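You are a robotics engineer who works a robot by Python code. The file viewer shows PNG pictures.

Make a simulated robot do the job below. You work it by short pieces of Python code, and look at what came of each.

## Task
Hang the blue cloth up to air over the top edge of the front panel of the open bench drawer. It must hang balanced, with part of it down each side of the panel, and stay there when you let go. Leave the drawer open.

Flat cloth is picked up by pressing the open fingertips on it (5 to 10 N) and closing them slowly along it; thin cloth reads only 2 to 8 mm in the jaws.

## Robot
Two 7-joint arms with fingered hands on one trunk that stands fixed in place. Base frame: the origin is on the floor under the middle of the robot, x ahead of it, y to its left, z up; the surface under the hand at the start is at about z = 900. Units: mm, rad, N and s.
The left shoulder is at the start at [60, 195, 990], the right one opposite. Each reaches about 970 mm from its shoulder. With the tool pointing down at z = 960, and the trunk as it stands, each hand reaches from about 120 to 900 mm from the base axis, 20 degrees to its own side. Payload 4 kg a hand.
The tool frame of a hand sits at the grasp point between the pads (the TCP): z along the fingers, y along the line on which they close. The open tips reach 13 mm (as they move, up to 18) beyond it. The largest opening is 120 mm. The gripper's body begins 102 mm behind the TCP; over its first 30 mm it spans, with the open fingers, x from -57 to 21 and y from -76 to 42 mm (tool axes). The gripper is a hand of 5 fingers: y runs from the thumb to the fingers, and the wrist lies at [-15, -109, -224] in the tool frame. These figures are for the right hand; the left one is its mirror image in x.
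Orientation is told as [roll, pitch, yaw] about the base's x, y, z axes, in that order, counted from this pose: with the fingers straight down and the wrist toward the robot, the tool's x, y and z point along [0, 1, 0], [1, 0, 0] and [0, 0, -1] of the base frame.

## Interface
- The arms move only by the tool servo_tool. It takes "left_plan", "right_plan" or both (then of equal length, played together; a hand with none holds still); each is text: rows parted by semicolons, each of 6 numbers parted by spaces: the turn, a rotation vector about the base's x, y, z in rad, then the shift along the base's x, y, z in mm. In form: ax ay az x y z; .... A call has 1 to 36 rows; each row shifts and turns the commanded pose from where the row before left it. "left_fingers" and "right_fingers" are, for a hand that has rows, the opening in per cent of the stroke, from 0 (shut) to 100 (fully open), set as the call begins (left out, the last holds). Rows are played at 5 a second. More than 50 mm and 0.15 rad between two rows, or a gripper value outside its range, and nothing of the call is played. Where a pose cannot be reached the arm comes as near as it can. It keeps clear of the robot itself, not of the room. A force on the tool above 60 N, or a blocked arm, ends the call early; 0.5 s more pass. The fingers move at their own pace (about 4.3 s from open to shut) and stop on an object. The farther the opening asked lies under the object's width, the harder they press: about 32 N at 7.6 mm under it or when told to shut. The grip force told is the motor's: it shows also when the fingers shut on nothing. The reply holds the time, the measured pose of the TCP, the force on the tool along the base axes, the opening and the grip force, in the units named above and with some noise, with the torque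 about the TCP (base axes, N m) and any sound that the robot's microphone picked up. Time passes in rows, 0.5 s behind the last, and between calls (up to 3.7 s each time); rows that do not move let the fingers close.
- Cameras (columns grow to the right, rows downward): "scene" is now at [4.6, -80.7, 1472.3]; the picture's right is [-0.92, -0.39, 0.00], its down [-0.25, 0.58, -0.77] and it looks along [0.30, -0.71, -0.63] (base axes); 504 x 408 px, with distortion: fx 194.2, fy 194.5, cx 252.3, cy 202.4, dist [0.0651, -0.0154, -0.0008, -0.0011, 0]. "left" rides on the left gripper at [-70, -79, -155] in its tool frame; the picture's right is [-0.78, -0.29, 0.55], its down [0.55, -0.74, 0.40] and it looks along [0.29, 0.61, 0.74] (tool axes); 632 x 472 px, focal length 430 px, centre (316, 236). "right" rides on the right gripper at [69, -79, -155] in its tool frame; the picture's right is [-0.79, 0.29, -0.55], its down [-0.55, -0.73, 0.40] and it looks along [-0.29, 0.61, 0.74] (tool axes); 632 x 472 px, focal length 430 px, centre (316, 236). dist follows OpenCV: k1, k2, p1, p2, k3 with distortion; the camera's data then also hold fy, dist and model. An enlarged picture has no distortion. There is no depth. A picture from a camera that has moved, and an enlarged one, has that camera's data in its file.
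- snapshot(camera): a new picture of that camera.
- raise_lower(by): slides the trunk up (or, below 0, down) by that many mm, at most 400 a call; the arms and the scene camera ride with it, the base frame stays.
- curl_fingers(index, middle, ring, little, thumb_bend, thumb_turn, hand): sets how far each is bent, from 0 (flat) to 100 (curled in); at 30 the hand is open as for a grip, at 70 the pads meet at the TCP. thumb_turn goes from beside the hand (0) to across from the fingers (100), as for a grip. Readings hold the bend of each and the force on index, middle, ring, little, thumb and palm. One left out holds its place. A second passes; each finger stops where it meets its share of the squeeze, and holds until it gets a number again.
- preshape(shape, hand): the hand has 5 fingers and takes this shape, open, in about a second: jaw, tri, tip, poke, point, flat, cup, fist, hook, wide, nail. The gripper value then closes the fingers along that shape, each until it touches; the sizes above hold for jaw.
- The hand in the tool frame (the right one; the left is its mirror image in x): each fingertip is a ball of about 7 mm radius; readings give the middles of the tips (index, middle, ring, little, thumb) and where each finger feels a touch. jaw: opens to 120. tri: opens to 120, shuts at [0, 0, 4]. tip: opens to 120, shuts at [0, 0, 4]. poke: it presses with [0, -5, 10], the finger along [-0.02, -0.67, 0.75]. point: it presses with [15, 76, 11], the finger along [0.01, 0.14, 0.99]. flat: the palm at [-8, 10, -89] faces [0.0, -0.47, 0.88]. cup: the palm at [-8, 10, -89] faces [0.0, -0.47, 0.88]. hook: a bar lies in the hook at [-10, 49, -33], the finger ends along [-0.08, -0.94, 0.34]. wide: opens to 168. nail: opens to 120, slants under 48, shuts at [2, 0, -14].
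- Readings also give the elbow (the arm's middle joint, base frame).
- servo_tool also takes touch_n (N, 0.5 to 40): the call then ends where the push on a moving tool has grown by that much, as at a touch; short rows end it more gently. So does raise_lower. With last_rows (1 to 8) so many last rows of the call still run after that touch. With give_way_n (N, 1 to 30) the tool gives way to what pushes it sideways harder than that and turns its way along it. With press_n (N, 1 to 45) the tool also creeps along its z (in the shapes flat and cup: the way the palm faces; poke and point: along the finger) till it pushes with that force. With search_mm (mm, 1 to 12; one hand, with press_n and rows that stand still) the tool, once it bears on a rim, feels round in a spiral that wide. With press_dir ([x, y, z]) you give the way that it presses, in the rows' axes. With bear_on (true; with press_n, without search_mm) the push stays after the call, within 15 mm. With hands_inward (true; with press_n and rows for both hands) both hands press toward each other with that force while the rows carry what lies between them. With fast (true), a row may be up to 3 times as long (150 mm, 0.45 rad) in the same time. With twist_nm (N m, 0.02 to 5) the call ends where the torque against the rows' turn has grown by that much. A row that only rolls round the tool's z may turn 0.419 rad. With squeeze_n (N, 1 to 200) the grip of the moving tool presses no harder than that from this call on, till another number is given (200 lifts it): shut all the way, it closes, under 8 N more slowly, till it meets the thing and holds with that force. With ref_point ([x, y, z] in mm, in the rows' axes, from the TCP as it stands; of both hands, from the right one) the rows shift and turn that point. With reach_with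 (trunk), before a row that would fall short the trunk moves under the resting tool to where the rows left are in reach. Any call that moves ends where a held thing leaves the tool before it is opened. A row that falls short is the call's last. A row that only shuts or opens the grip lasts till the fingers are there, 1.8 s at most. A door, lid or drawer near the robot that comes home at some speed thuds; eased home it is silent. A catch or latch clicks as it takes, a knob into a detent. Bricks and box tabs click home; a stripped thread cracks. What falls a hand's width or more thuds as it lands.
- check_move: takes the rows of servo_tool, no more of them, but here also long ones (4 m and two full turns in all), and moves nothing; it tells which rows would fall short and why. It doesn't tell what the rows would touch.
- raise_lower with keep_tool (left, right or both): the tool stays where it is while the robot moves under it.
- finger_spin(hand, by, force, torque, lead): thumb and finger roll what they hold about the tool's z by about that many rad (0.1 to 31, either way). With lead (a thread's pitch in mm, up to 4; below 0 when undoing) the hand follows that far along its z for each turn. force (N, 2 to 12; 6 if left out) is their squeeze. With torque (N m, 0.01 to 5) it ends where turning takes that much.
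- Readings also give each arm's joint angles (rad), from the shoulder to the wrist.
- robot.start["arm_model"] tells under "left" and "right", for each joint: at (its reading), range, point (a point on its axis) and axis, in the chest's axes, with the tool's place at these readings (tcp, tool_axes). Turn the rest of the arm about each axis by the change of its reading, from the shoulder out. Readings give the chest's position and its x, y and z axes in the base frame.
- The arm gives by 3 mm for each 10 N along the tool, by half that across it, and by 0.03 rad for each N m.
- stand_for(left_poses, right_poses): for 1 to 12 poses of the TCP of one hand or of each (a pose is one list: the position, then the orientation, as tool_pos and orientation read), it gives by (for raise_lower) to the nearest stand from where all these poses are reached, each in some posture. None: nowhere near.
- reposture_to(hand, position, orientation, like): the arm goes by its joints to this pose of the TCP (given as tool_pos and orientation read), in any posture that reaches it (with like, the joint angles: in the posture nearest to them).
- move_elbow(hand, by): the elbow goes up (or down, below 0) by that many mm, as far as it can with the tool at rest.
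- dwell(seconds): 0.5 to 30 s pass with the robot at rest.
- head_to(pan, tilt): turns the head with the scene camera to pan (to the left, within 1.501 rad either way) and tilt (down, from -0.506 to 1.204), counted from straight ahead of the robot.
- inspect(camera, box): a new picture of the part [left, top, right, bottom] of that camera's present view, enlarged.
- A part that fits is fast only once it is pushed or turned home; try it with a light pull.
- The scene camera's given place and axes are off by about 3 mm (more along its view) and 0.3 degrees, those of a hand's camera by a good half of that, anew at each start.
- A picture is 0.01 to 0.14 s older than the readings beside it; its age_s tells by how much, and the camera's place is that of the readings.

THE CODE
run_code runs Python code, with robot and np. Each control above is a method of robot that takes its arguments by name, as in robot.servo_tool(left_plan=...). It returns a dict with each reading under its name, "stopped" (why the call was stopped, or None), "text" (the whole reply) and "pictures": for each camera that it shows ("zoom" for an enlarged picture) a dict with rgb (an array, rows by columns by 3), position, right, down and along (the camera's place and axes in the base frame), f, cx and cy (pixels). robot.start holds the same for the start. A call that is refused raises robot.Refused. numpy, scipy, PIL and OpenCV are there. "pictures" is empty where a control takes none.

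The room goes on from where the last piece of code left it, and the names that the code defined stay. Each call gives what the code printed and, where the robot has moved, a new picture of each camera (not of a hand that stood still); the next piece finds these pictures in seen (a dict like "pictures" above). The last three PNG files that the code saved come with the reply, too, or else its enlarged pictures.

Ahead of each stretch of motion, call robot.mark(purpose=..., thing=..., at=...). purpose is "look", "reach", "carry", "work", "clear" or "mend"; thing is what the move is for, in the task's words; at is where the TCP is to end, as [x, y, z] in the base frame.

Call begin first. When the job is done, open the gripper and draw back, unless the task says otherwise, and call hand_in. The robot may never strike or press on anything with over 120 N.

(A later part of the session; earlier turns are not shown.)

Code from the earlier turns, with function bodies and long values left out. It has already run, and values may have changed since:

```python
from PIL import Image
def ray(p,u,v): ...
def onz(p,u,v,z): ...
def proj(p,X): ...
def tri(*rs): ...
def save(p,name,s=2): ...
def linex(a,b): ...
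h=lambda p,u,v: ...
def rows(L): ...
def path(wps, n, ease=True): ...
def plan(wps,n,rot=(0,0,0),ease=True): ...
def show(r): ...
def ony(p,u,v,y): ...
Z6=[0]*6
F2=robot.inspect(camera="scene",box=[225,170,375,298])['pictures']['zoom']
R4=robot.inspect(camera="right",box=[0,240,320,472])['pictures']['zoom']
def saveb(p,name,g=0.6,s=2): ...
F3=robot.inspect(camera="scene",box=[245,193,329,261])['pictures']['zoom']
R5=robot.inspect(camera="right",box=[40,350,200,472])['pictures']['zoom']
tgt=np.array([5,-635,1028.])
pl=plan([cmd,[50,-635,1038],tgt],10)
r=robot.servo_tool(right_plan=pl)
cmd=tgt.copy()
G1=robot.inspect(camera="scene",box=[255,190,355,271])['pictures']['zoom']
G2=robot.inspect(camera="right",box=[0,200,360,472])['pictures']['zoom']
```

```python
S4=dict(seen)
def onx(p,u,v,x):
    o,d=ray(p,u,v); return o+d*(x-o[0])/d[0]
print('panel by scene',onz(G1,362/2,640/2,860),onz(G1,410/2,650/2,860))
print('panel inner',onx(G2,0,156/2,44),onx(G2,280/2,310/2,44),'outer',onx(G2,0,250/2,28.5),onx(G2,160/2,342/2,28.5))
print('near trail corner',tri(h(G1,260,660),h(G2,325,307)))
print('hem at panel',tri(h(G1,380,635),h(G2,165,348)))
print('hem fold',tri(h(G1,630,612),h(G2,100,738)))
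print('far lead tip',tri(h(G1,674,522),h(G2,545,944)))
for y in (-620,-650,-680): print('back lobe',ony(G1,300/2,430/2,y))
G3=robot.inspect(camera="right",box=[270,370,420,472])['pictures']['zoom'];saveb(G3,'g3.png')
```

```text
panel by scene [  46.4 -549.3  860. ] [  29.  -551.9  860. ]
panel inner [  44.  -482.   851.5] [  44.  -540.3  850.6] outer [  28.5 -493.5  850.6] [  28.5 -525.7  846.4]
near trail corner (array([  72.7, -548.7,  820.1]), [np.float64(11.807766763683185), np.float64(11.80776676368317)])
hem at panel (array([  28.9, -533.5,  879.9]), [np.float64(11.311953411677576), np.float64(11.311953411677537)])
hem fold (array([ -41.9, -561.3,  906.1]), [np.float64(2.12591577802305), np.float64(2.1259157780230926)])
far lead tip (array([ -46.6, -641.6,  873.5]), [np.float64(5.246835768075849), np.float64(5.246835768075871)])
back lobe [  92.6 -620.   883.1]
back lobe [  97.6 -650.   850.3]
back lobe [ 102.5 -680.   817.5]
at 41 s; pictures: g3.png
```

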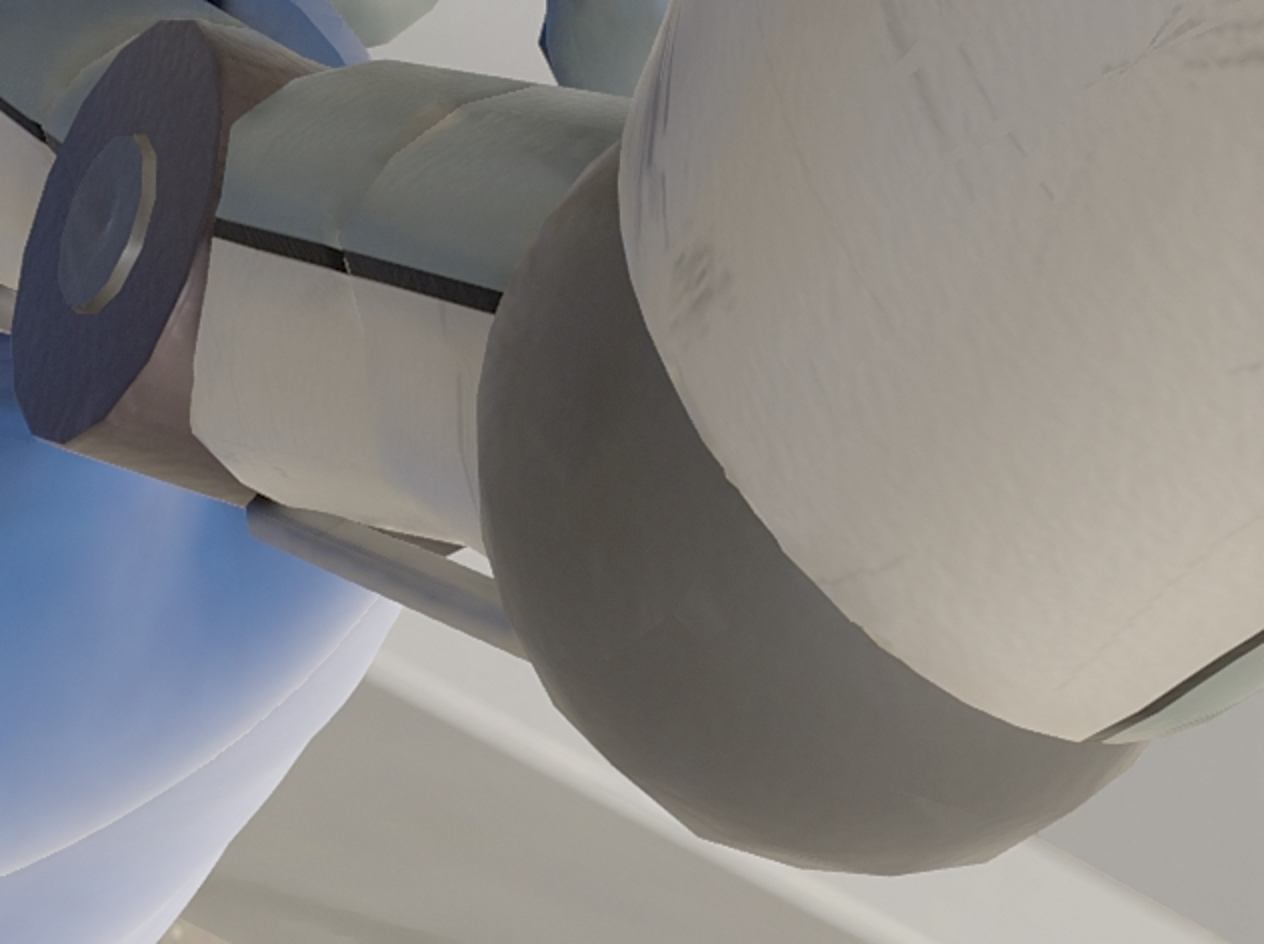

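```python
tgt=np.array([14,-635,950.])
pl=plan([cmd,[12,-635,995],tgt],10)
print(robot.check_move(right_plan=pl)['text'])
robot.mark(purpose="carry",thing="blue cloth",at=tgt.tolist())
r=robot.servo_tool(right_plan=pl)
cmd=tgt.copy(); show(r)
H1=robot.inspect(camera="scene",box=[245,195,345,276])['pictures']['zoom'];saveb(H1,'h1.png')
H2=robot.inspect(camera="right",box=[0,130,440,472])['pictures']['zoom'];saveb(H2,'h2.png')
```

```text
every row is in reach
right fingertips at the last pose, as now bent (base frame): [[10.0, -628.0, 945.0], [10.0, -642.0, 947.0], [13.0, -662.0, 949.0], [16.0, -676.0, 964.0], [-6.0, -633.0, 946.0]]
stopped None
clock 43.3
right_tool_pos [13.8, -634.4, 949.2]
right_orientation [0.0, -0.027, -0.002]
right_wrist_force [0.9, 0.4, 0.4]
right_ft_torque [0.01, -0.04, 0.02]
right_grip_width 0.0
right_finger_force 32.2
right_shape jaw
right_bend [72.0, 73.0, 72.0, 72.0, 60.0, 100.0]
right_finger forces [0.1, 0.0, 0.1, 0.0, 0.1, 0.0]
right_fingertips [[5.7, -3.5, 4.6], [-7.6, -2.7, 2.3], [-27.7, -0.6, 0.8], [-42.5, 2.5, -14.7], [0.7, -19.2, 3.0]]
right_joint angles [-0.014, -0.967, -0.972, 1.831, -0.398, 1.241, -1.107]
right_elbow [-217.4, -300.4, 1183.1]
chest position [1.0, -1.8, 989.9]
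at 44 s; pictures: scene, right, h1.png, h2.png
```

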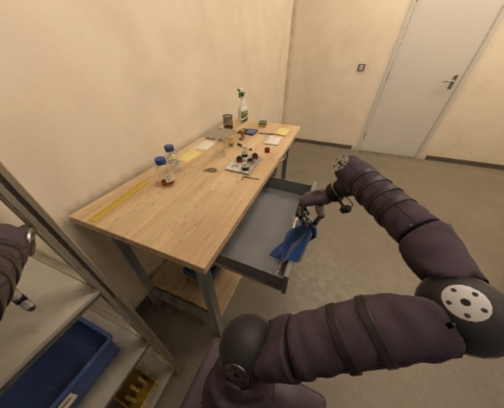

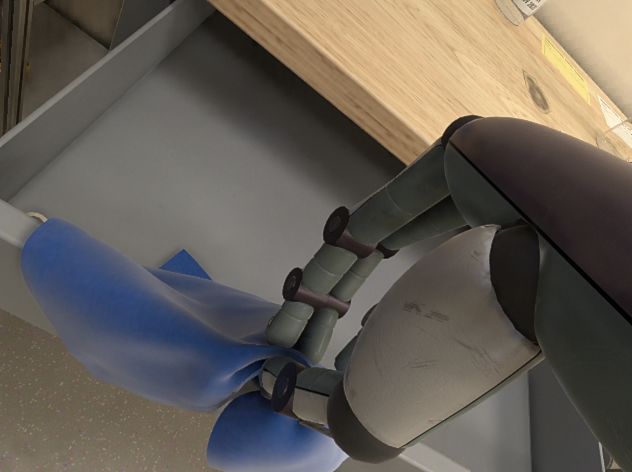

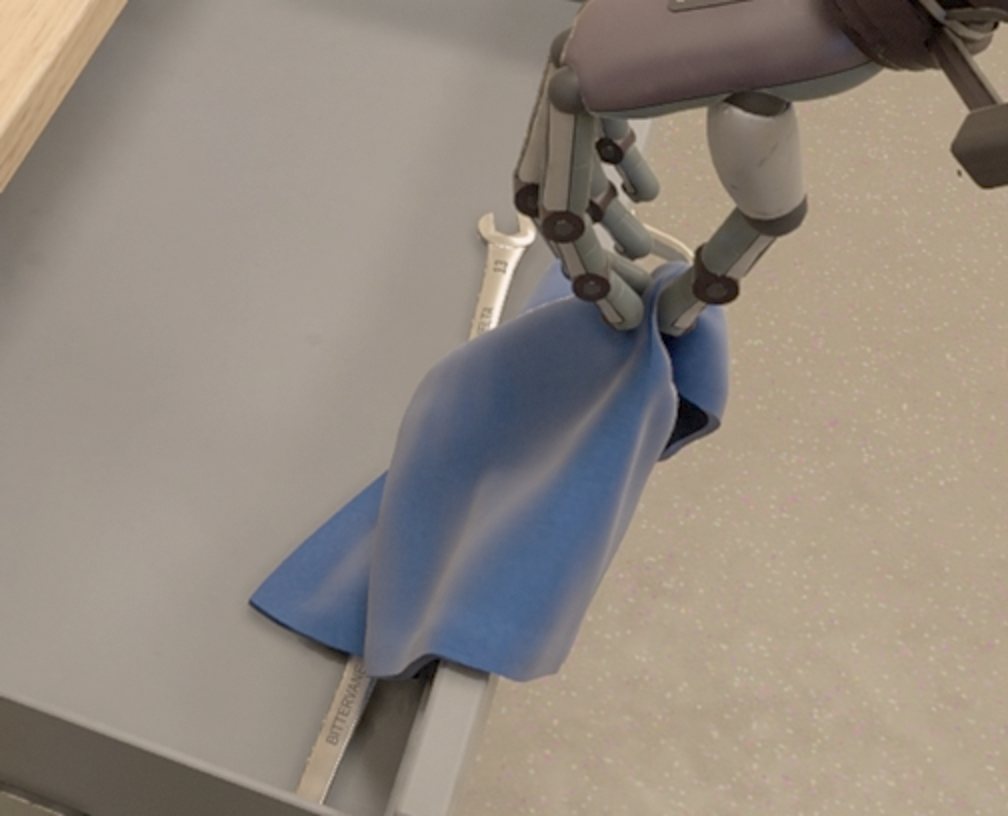

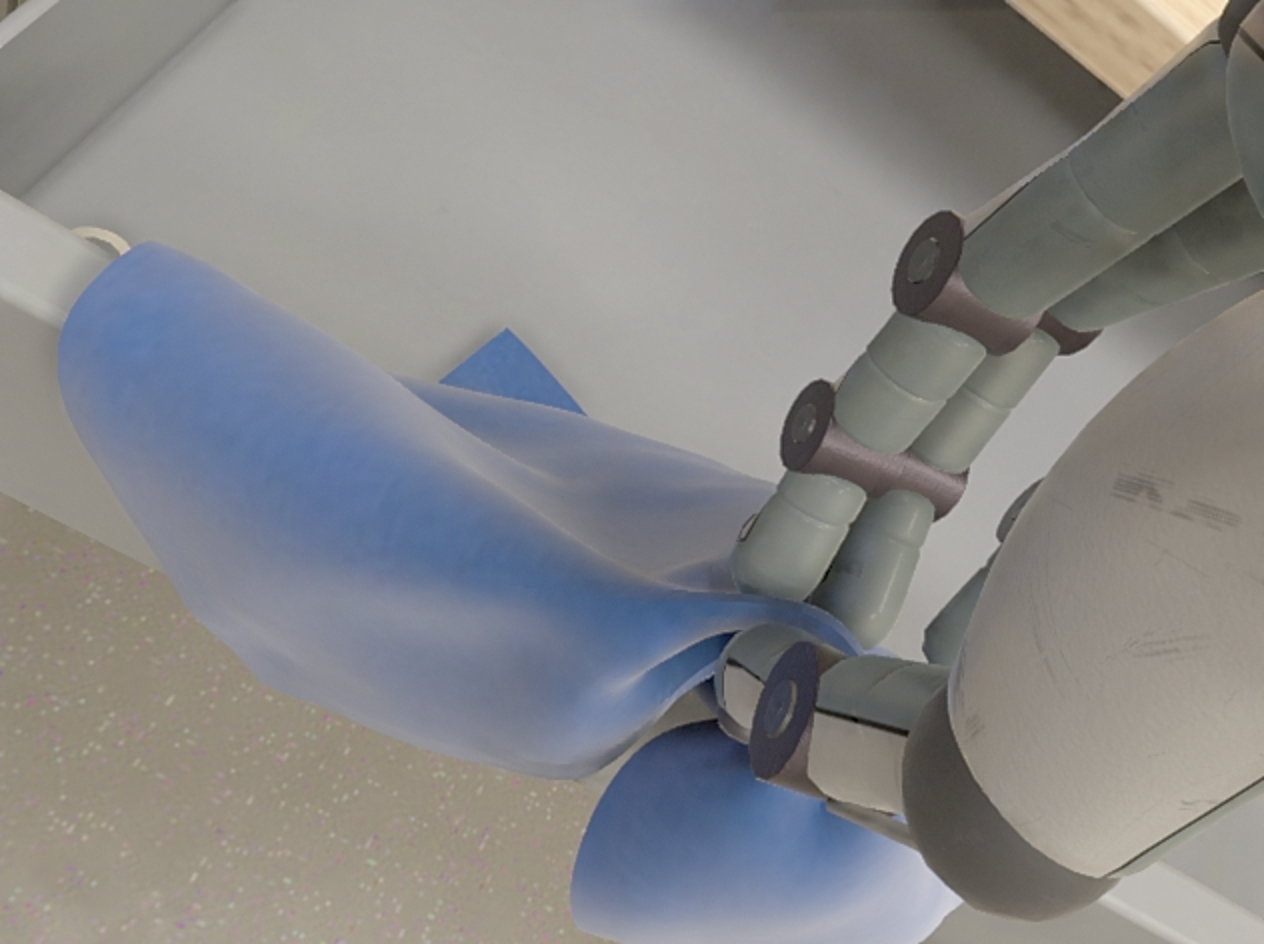

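```python
print('floor corner',tri(h(H1,250,600),h(H2,507,328)))
print('hem at panel',onz(H1,465/2,668/2,862),'far',onz(H1,555/2,265/2,865))
for x in (25,15,0): print('lead corner',onx(H2,260/2,680/2,x))
print('panel inner',onx(H2,0,190/2,44),'outer',onx(H2,0,288/2,28.5))
# arc of the TCP about the panel's top edge
c=np.array([45,858.]); a0=np.arctan2(cmd[2]-c[1],cmd[0]-c[0]); r0=np.hypot(cmd[2]-c[1],cmd[0]-c[0]); print(np.degrees(a0),r0)
wps=[[c[0]+rr*np.cos(a),-635,c[1]+rr*np.sin(a)] for a,rr in zip(np.linspace(a0,np.radians(185),6),np.linspace(r0,100,6))]
pl=plan(wps,14,rot=(0,-0.25,0)); print(np.array(wps))
print(robot.check_move(right_plan=pl)['text'])
```

```text
floor corner (array([ 136.2, -590.6,  750.5]), [np.float64(1.7287828509401029), np.float64(1.7287828509401535)])
hem at panel [  36.7 -515.5  862. ] far [  51.1 -727.3  865. ]
lead corner [  25.  -588.6  673.2]
lead corner [  15.  -586.1  718.7]
lead corner [   0.  -582.4  787. ]
panel inner [  44.  -487.6  849.7] outer [  28.5 -499.2  846.1]
108.62157936648758 97.082439194738
[[  14.  -635.   950. ]
 [  -9.5 -635.   939.1]
 [ -29.3 -635.   922.2]
 [ -44.2 -635.   900.6]
 [ -52.8 -635.   875.7]
 [ -54.6 -635.   849.3]]
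every row is in reach
right fingertips at the last pose, as now bent (base frame): [[-57.0, -628.0, 844.0], [-58.0, -642.0, 846.0], [-56.0, -662.0, 848.0], [-57.0, -676.0, 864.0], [-73.0, -633.0, 840.0]]
at 44 s; pictures: scene
```

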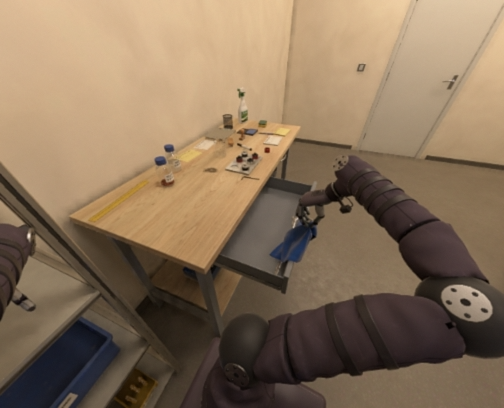

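```python
tgt=np.array(wps[-1])
robot.mark(purpose="carry",thing="blue cloth",at=tgt.round(0).tolist())
r=robot.servo_tool(right_plan=pl)
cmd=tgt.copy(); show(r)
I1=robot.inspect(camera="scene",box=[250,200,350,281])['pictures']['zoom'];saveb(I1,'i1.png')
I2=robot.inspect(camera="right",box=[0,60,520,452])['pictures']['zoom'];saveb(I2,'i2.png')
```

```text
stopped None
clock 47.0
right_tool_pos [-56.2, -634.3, 848.1]
right_orientation [0.004, -0.273, -0.004]
right_wrist_force [0.1, 1.0, 0.5]
right_ft_torque [-0.02, 0.03, -0.03]
right_grip_width 0.0
right_finger_force 32.0
right_shape jaw
right_bend [72.0, 72.0, 72.0, 72.0, 60.0, 100.0]
right_finger forces [0.0, 0.1, 0.1, 0.0, 0.0, 0.1]
right_fingertips [[5.7, -3.5, 4.6], [-6.7, -3.5, 4.0], [-27.7, -0.6, 0.8], [-42.5, 2.5, -14.7], [0.7, -19.2, 3.0]]
right_joint angles [-0.052, -1.192, -1.234, 1.733, -0.33, 1.258, -1.436]
right_elbow [-261.9, -292.5, 1104.5]
chest position [0.8, -1.8, 989.7]
at 47 s; pictures: scene, right, i1.png, i2.png
```

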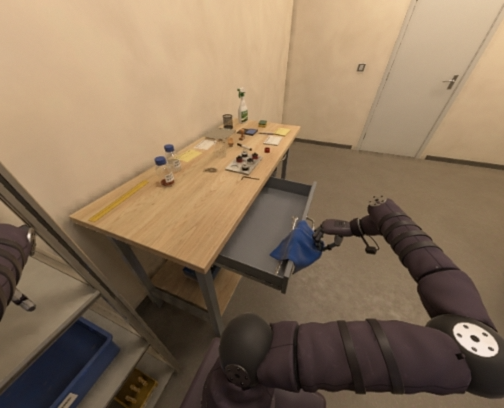

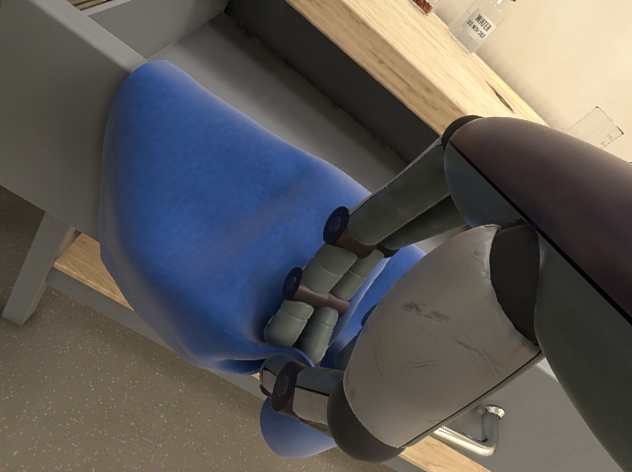

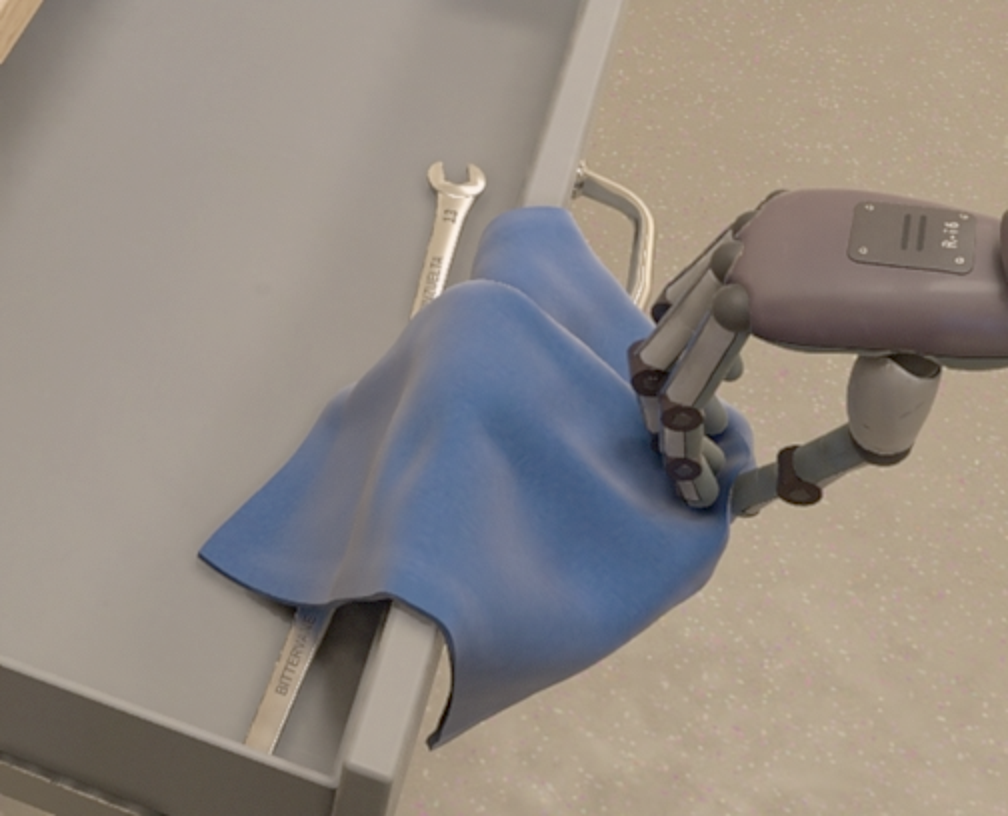

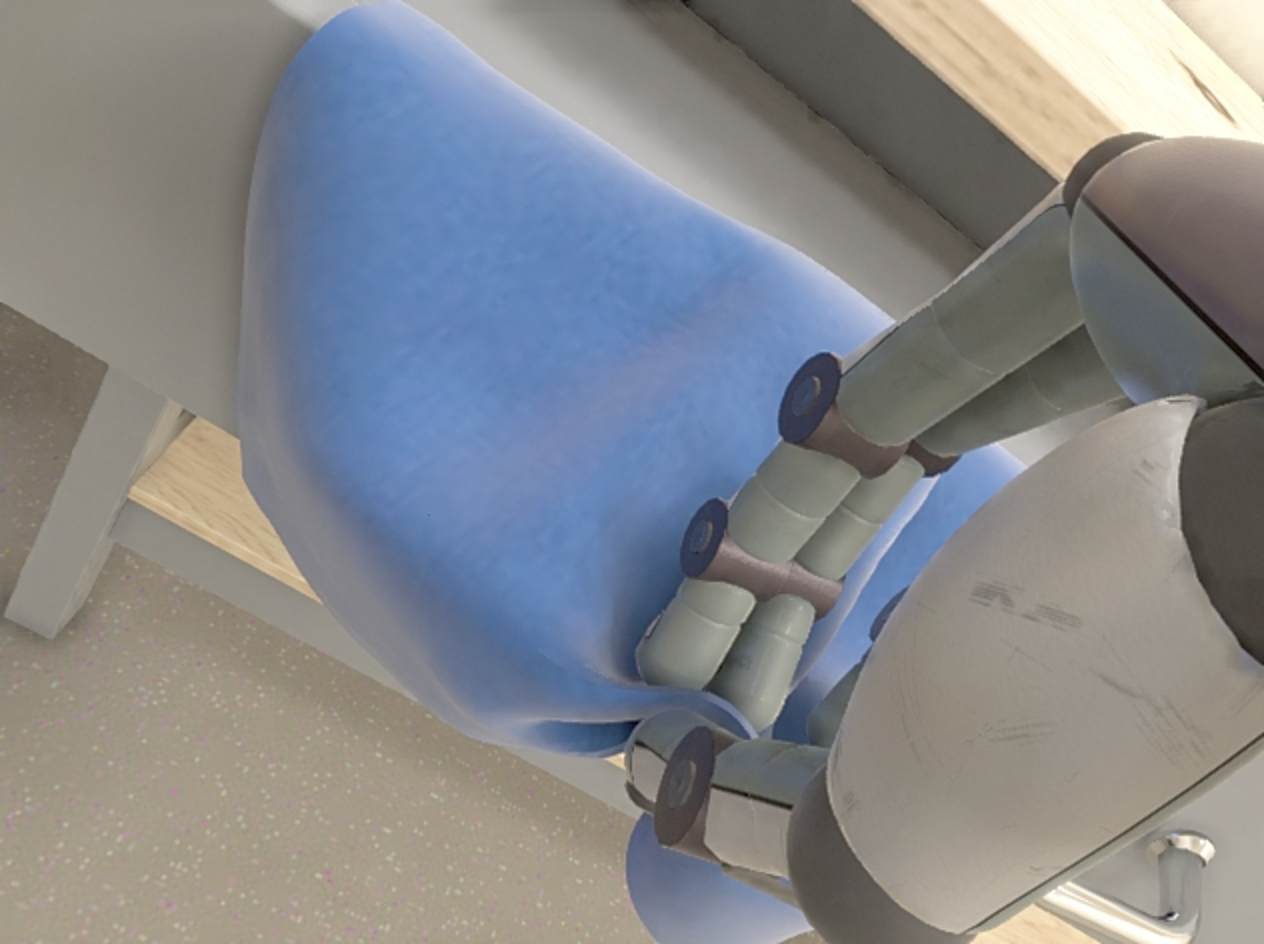

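```python
S5=dict(seen)
lc=tri(h(I1,432,748),h(I2,243,478));print('lead corner',lc)
hp=tri(h(I1,440,625),h(I2,318,30));print('hem at outer edge',hp, np.linalg.norm(lc[0]-hp[0]))
print('floor corner',onz(I1,198/2,553/2,751))
print('far hem',onz(I1,548/2,207/2,858))
print('panel top outer',onx(I2,272/2,0,28.5),'bottom',onx(I2,0,302/2,28.5))
print('handle far post',tri(h(I1,578,180),h(I2,1182,848)))
print('bump',onx(I1,485/2,280/2,50))
```

```text
lead corner (array([  20.3, -546.2,  735.5]), [np.float64(2.251377956170959), np.float64(2.2513779561707947)])
hem at outer edge (array([  26.3, -515.2,  859.4]), [np.float64(2.626518301561562), np.float64(2.626518301561545)]) 127.81744232423151
floor corner [ 137.4 -589.8  751. ]
far hem [  35.  -746.5  858. ]
panel top outer [  28.5 -502.6  855.3] bottom [  28.5 -472.7  735.1]
handle far post (array([  27.8, -843.6,  795. ]), [np.float64(2.7782344886841597), np.float64(2.7782344886840016)])
bump [  50.  -683.5  866.8]
at 47 s; pictures: none, as the robot has not moved
```

```python
wps=[[c[0]+rr*np.cos(a),-635,c[1]+rr*np.sin(a)] for a,rr in zip(np.radians(np.linspace(185,213,4)),np.linspace(100,98,4))]
tgt=np.array(wps[-1]);print(tgt)
pl=plan(wps,7,rot=(0,-0.08,0))
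print(robot.check_move(right_plan=pl)['text'])
robot.mark(purpose="carry",thing="blue cloth",at=tgt.round(0).tolist())
r=robot.servo_tool(right_plan=pl)
cmd=tgt.copy(); show(r)
if r['stopped'] is None and np.linalg.norm(r['right_wrist_force'])<3:
    robot.mark(purpose="clear",thing="blue cloth",at=(tgt+[-12,0,4]).round(0).tolist())
    r=robot.servo_tool(right_plan=rows([Z6]*4+[[0,0,0,-3,0,1]]*4),right_fingers=35)
    cmd=cmd+[-12,0,4]; show(r)
J1=robot.inspect(camera="scene",box=[250,200,350,281])['pictures']['zoom'];saveb(J1,'j1.png')
```

```text
[ -37.2 -635.   804.6]
every row is in reach
right fingertips at the last pose, as now bent (base frame): [[-40.0, -628.0, 799.0], [-40.0, -641.0, 800.0], [-38.0, -662.0, 804.0], [-41.0, -676.0, 819.0], [-55.0, -633.0, 794.0]]
stopped None
clock 48.9
right_tool_pos [-37.7, -633.4, 804.2]
right_orientation [0.0, -0.354, -0.001]
right_wrist_force [0.3, -0.2, 0.0]
right_ft_torque [-0.05, 0.02, 0.04]
right_grip_width 0.0
right_finger_force 31.8
right_shape jaw
right_bend [72.0, 72.0, 72.0, 72.0, 60.0, 100.0]
right_finger forces [0.0, 0.0, 0.0, 0.0, 0.0, 0.0]
right_fingertips [[6.9, -3.0, 3.1], [-6.7, -3.5, 4.0], [-27.7, -0.6, 0.8], [-42.5, 2.5, -14.7], [0.7, -19.2, 3.0]]
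right_joint angles [-0.099, -1.211, -1.36, 1.735, -0.262, 1.187, -1.56]
right_elbow [-261.7, -305.8, 1087.6]
chest position [0.8, -1.8, 989.8]
stopped None
clock 52.1
right_tool_pos [-49.4, -633.6, 807.1]
right_orientation [0.0, -0.354, -0.001]
right_wrist_force [-0.1, 0.2, -0.3]
right_ft_torque [-0.02, -0.03, 0.0]
right_grip_width 42.2
right_finger_force 0.0
right_shape jaw
right_bend [56.0, 56.0, 56.0, 56.0, 56.0, 100.0]
right_finger forces [0.0, 0.0, 0.0, 0.0, 0.0, 0.0]
right_fingertips [[5.7, 27.8, 5.0], [-10.1, 27.8, 5.0], [-27.1, 29.2, -0.3], [-42.3, 31.3, -14.9], [0.2, -29.0, 3.4]]
right_joint angles [-0.091, -1.215, -1.353, 1.709, -0.262, 1.218, -1.566]
right_elbow [-262.2, -302.6, 1090.4]
chest position [0.7, -1.8, 989.8]
at 53 s; pictures: scene, right, j1.png
```

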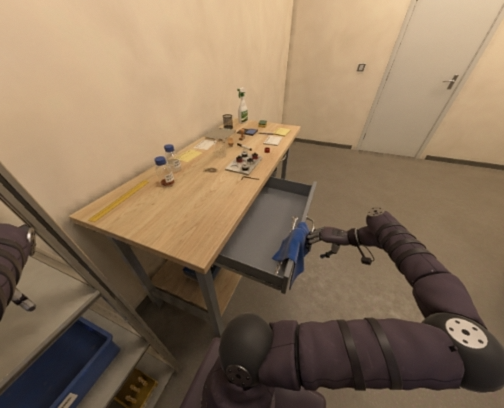

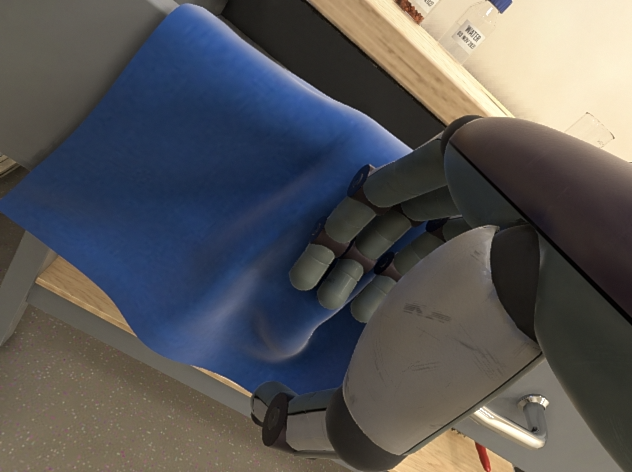

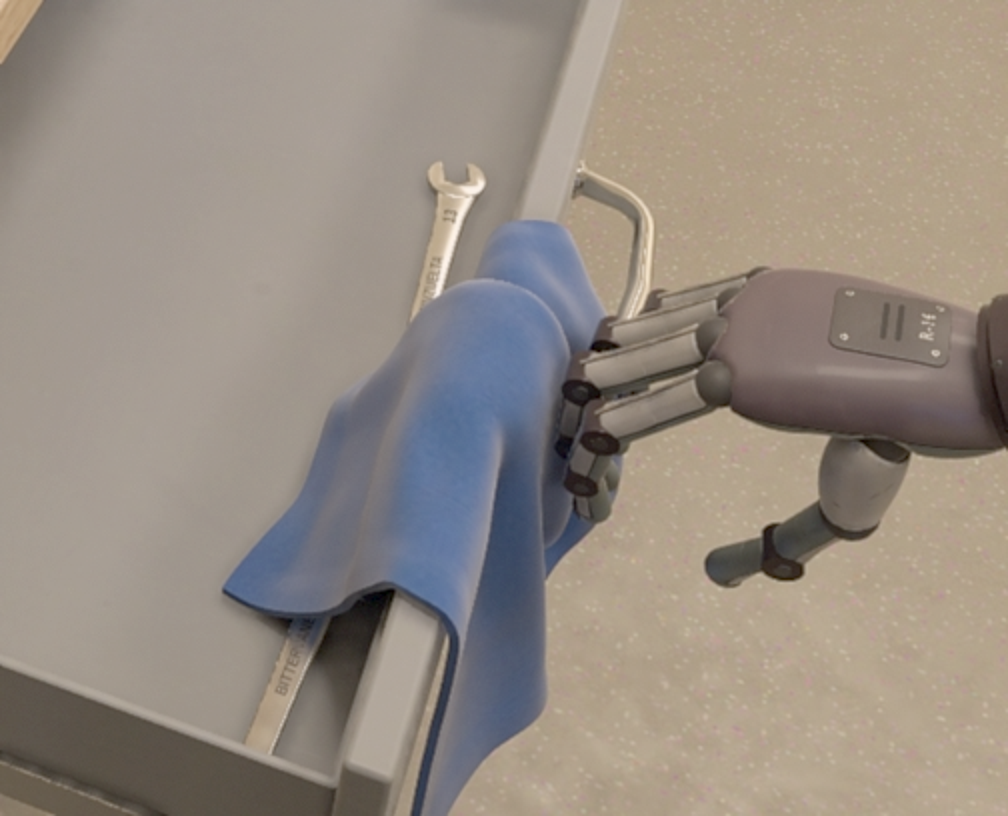

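```python
tgt=np.array([-150,-660,900.])
pl=plan([cmd,[-105,-640,835],tgt],12,rot=(0,0.05,0))
ck=robot.check_move(right_plan=pl)['text'];print(ck)
if ck.startswith('every'):
    robot.mark(purpose="clear",thing="blue cloth",at=tgt.tolist())
    r=robot.servo_tool(right_plan=pl,right_fingers=100)
    cmd=tgt.copy(); show(r)
    K1=robot.inspect(camera="scene",box=[240,200,360,297])['pictures']['zoom'];saveb(K1,'k1.png')
    K2=robot.inspect(camera="right",box=[0,100,480,472])['pictures']['zoom'];saveb(K2,'k2.png')
```

```text
every row is in reach
right fingertips at the last pose, as now bent (base frame): [[-123.0, -653.0, 903.0], [-123.0, -670.0, 903.0], [-123.0, -686.0, 908.0], [-126.0, -702.0, 923.0], [-177.0, -659.0, 886.0]]
stopped None
clock 56.2
right_tool_pos [-149.9, -658.1, 897.8]
right_orientation [-0.003, -0.314, -0.003]
right_wrist_force [0.8, 0.4, -0.3]
right_ft_torque [-0.03, 0.0, -0.01]
right_grip_width 112.9
right_finger_force 0.1
right_shape jaw
right_bend [30.0, 30.0, 30.0, 31.0, 34.0, 98.0]
right_finger forces [0.0, 0.0, 0.0, 0.0, 0.1, 0.0]
right_fingertips [[6.0, 65.9, 5.3], [-10.7, 67.5, 5.0], [-28.0, 68.2, -0.5], [-42.8, 68.8, -18.5], [0.2, -67.3, 0.3]]
right_joint angles [-0.117, -1.152, -1.262, 1.323, -0.255, 1.578, -1.546]
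right_elbow [-248.6, -317.6, 1107.7]
chest position [0.2, -1.1, 988.9]
at 58 s; pictures: scene, right, k1.png, k2.png
```

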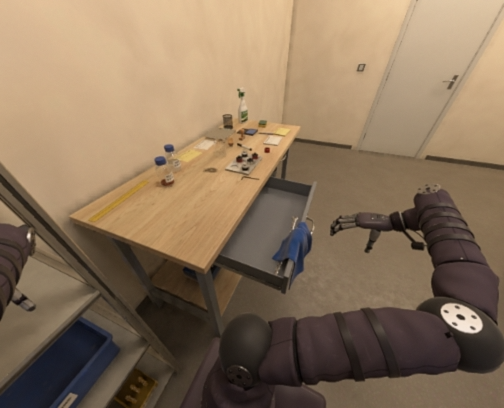

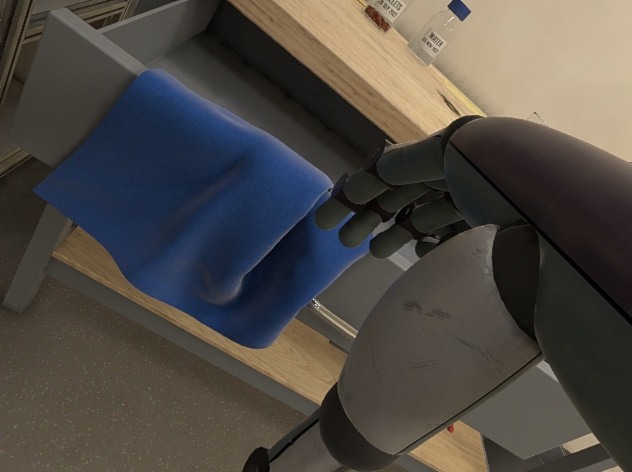

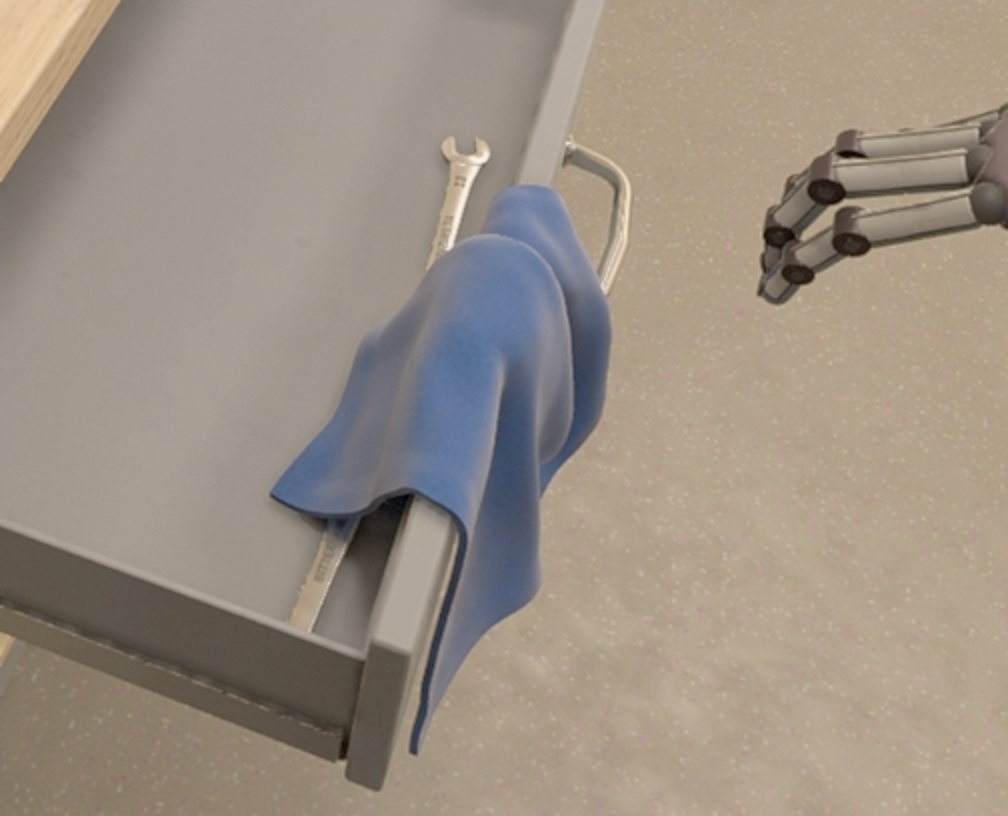

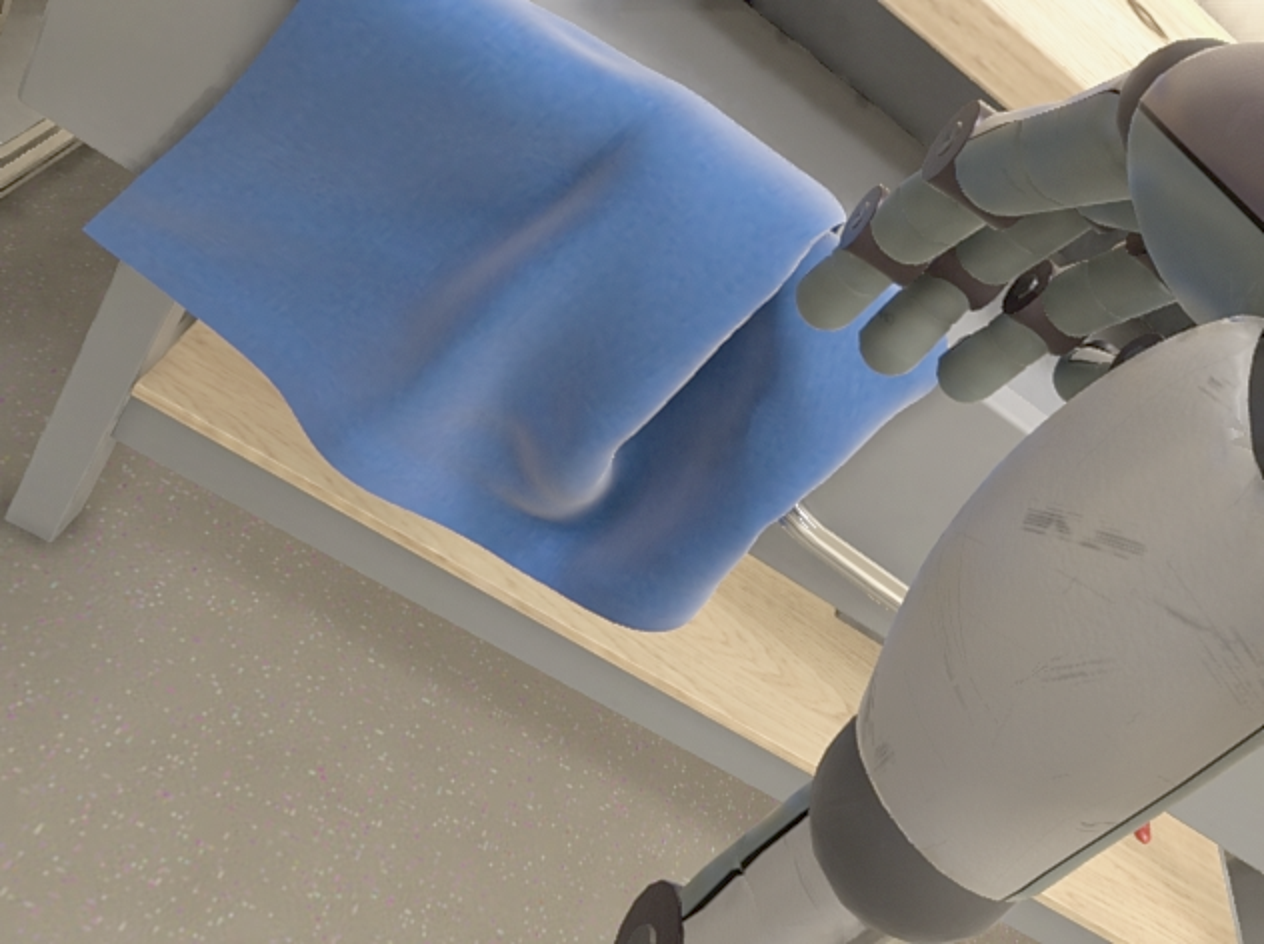

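```python
print('outer corner',tri(h(K1,414,752),h(K2,84,231)))
print('outer hem mid',tri(h(K1,538,598),h(K2,335,468)), onx(K2,480/2,545/2,0))
print('inner corner',onz(K1,271/2,494/2,752),'just after release',onz(J1,223/2,591/2,752))
print('span',onz(K1,435/2,505/2,858),onz(K1,532/2,186/2,858))
print('spanner',onz(K1,466/2,145/2,755),'panel corner',onz(K1,410/2,655/2,860))
a=robot.inspect(camera="right",box=[0,40,440,370])['pictures']['zoom']
r=robot.dwell(seconds=5); print(r['clock'])
b=robot.inspect(camera="right",box=[0,40,440,370])['pictures']['zoom']
K3=robot.inspect(camera="scene",box=[240,200,360,297])['pictures']['zoom'];saveb(K3,'k3.png');saveb(b,'k4.png')
def mask(p):
    x=p['rgb'].astype(int); return (x[...,2]>x[...,0]+15)
for p,q in((a,b),(K1,K3)):
    m1,m2=mask(p),mask(q); print(m1.sum(),m2.sum(),(m1^m2).sum(),np.argwhere(m1).mean(0),np.argwhere(m2).mean(0))
```

```text
outer corner (array([  18. , -488.9,  716.4]), [np.float64(3.2410203668734914), np.float64(3.241020366873355)])
outer hem mid (array([ -17.3, -595. ,  715. ]), [np.float64(0.28375889705003016), np.float64(0.28375889704983903)]) [   0.  -653.4  696.5]
inner corner [ 121.1 -575.9  752. ] just after release [ 121.1 -575.1  752. ]
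span [  36.6 -525.5  858. ] [  38.1 -735.9  858. ]
spanner [  89.6 -865.7  755. ] panel corner [  28.4 -451.9  860. ]
65.4
102978 103048 104 [243.  290.5] [243.1 290.5]
13390 13372 194 [198.4 240.3] [198.2 240.5]
at 67 s; pictures: scene, k3.png, k4.png
```

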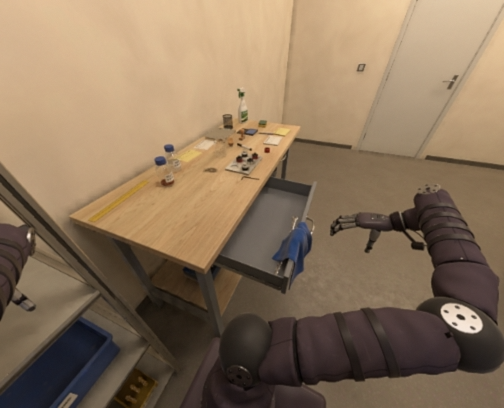

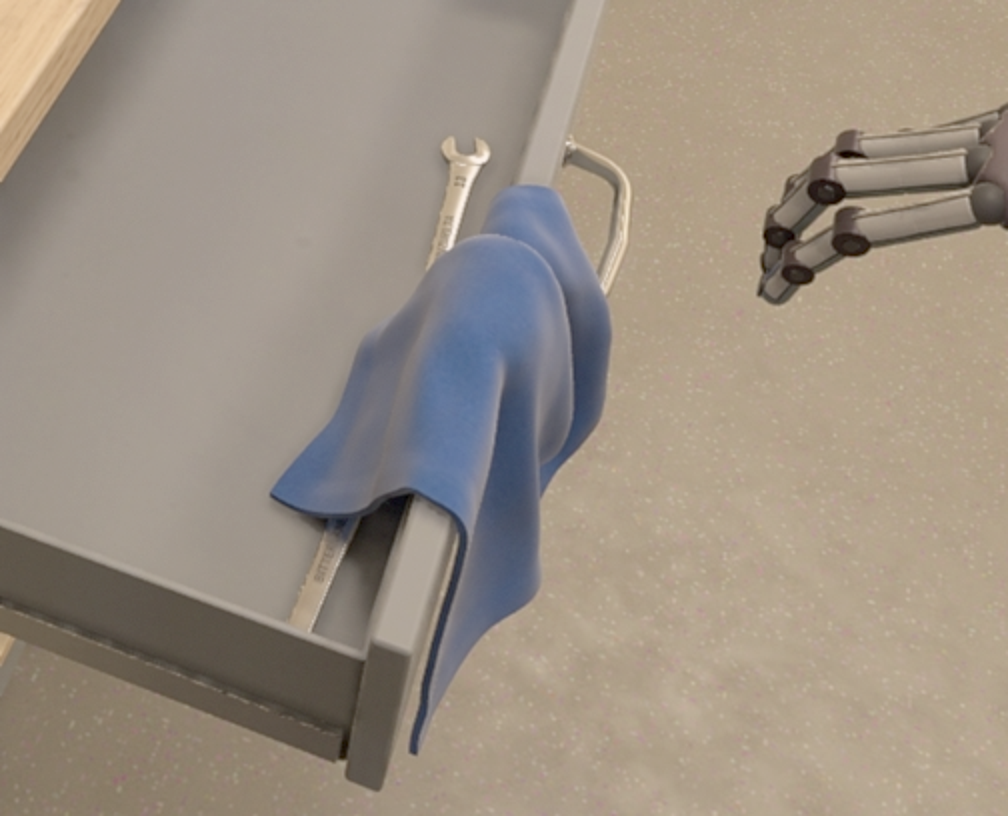

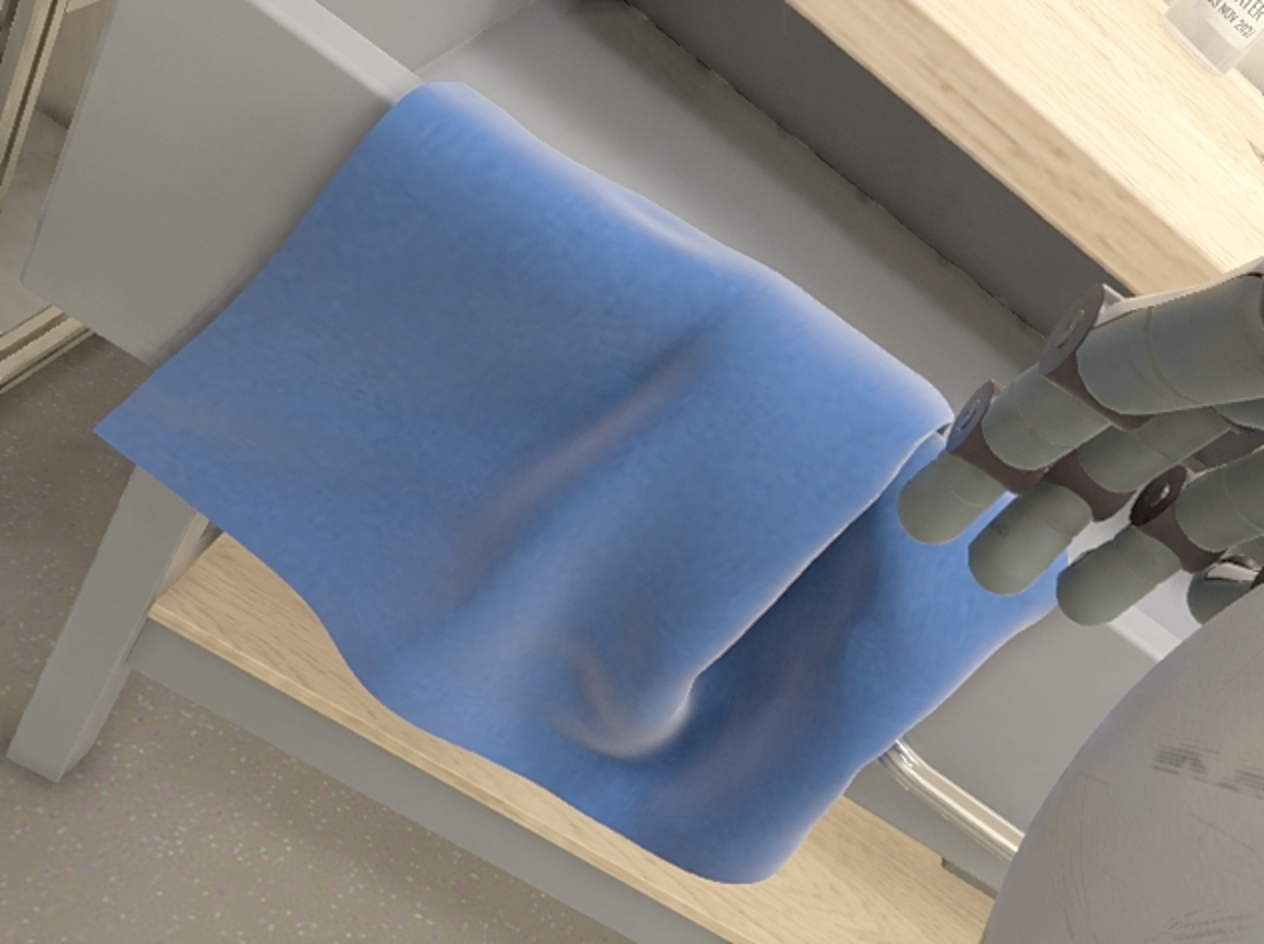

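Request:
hand_in()

```text
Handed in.
```

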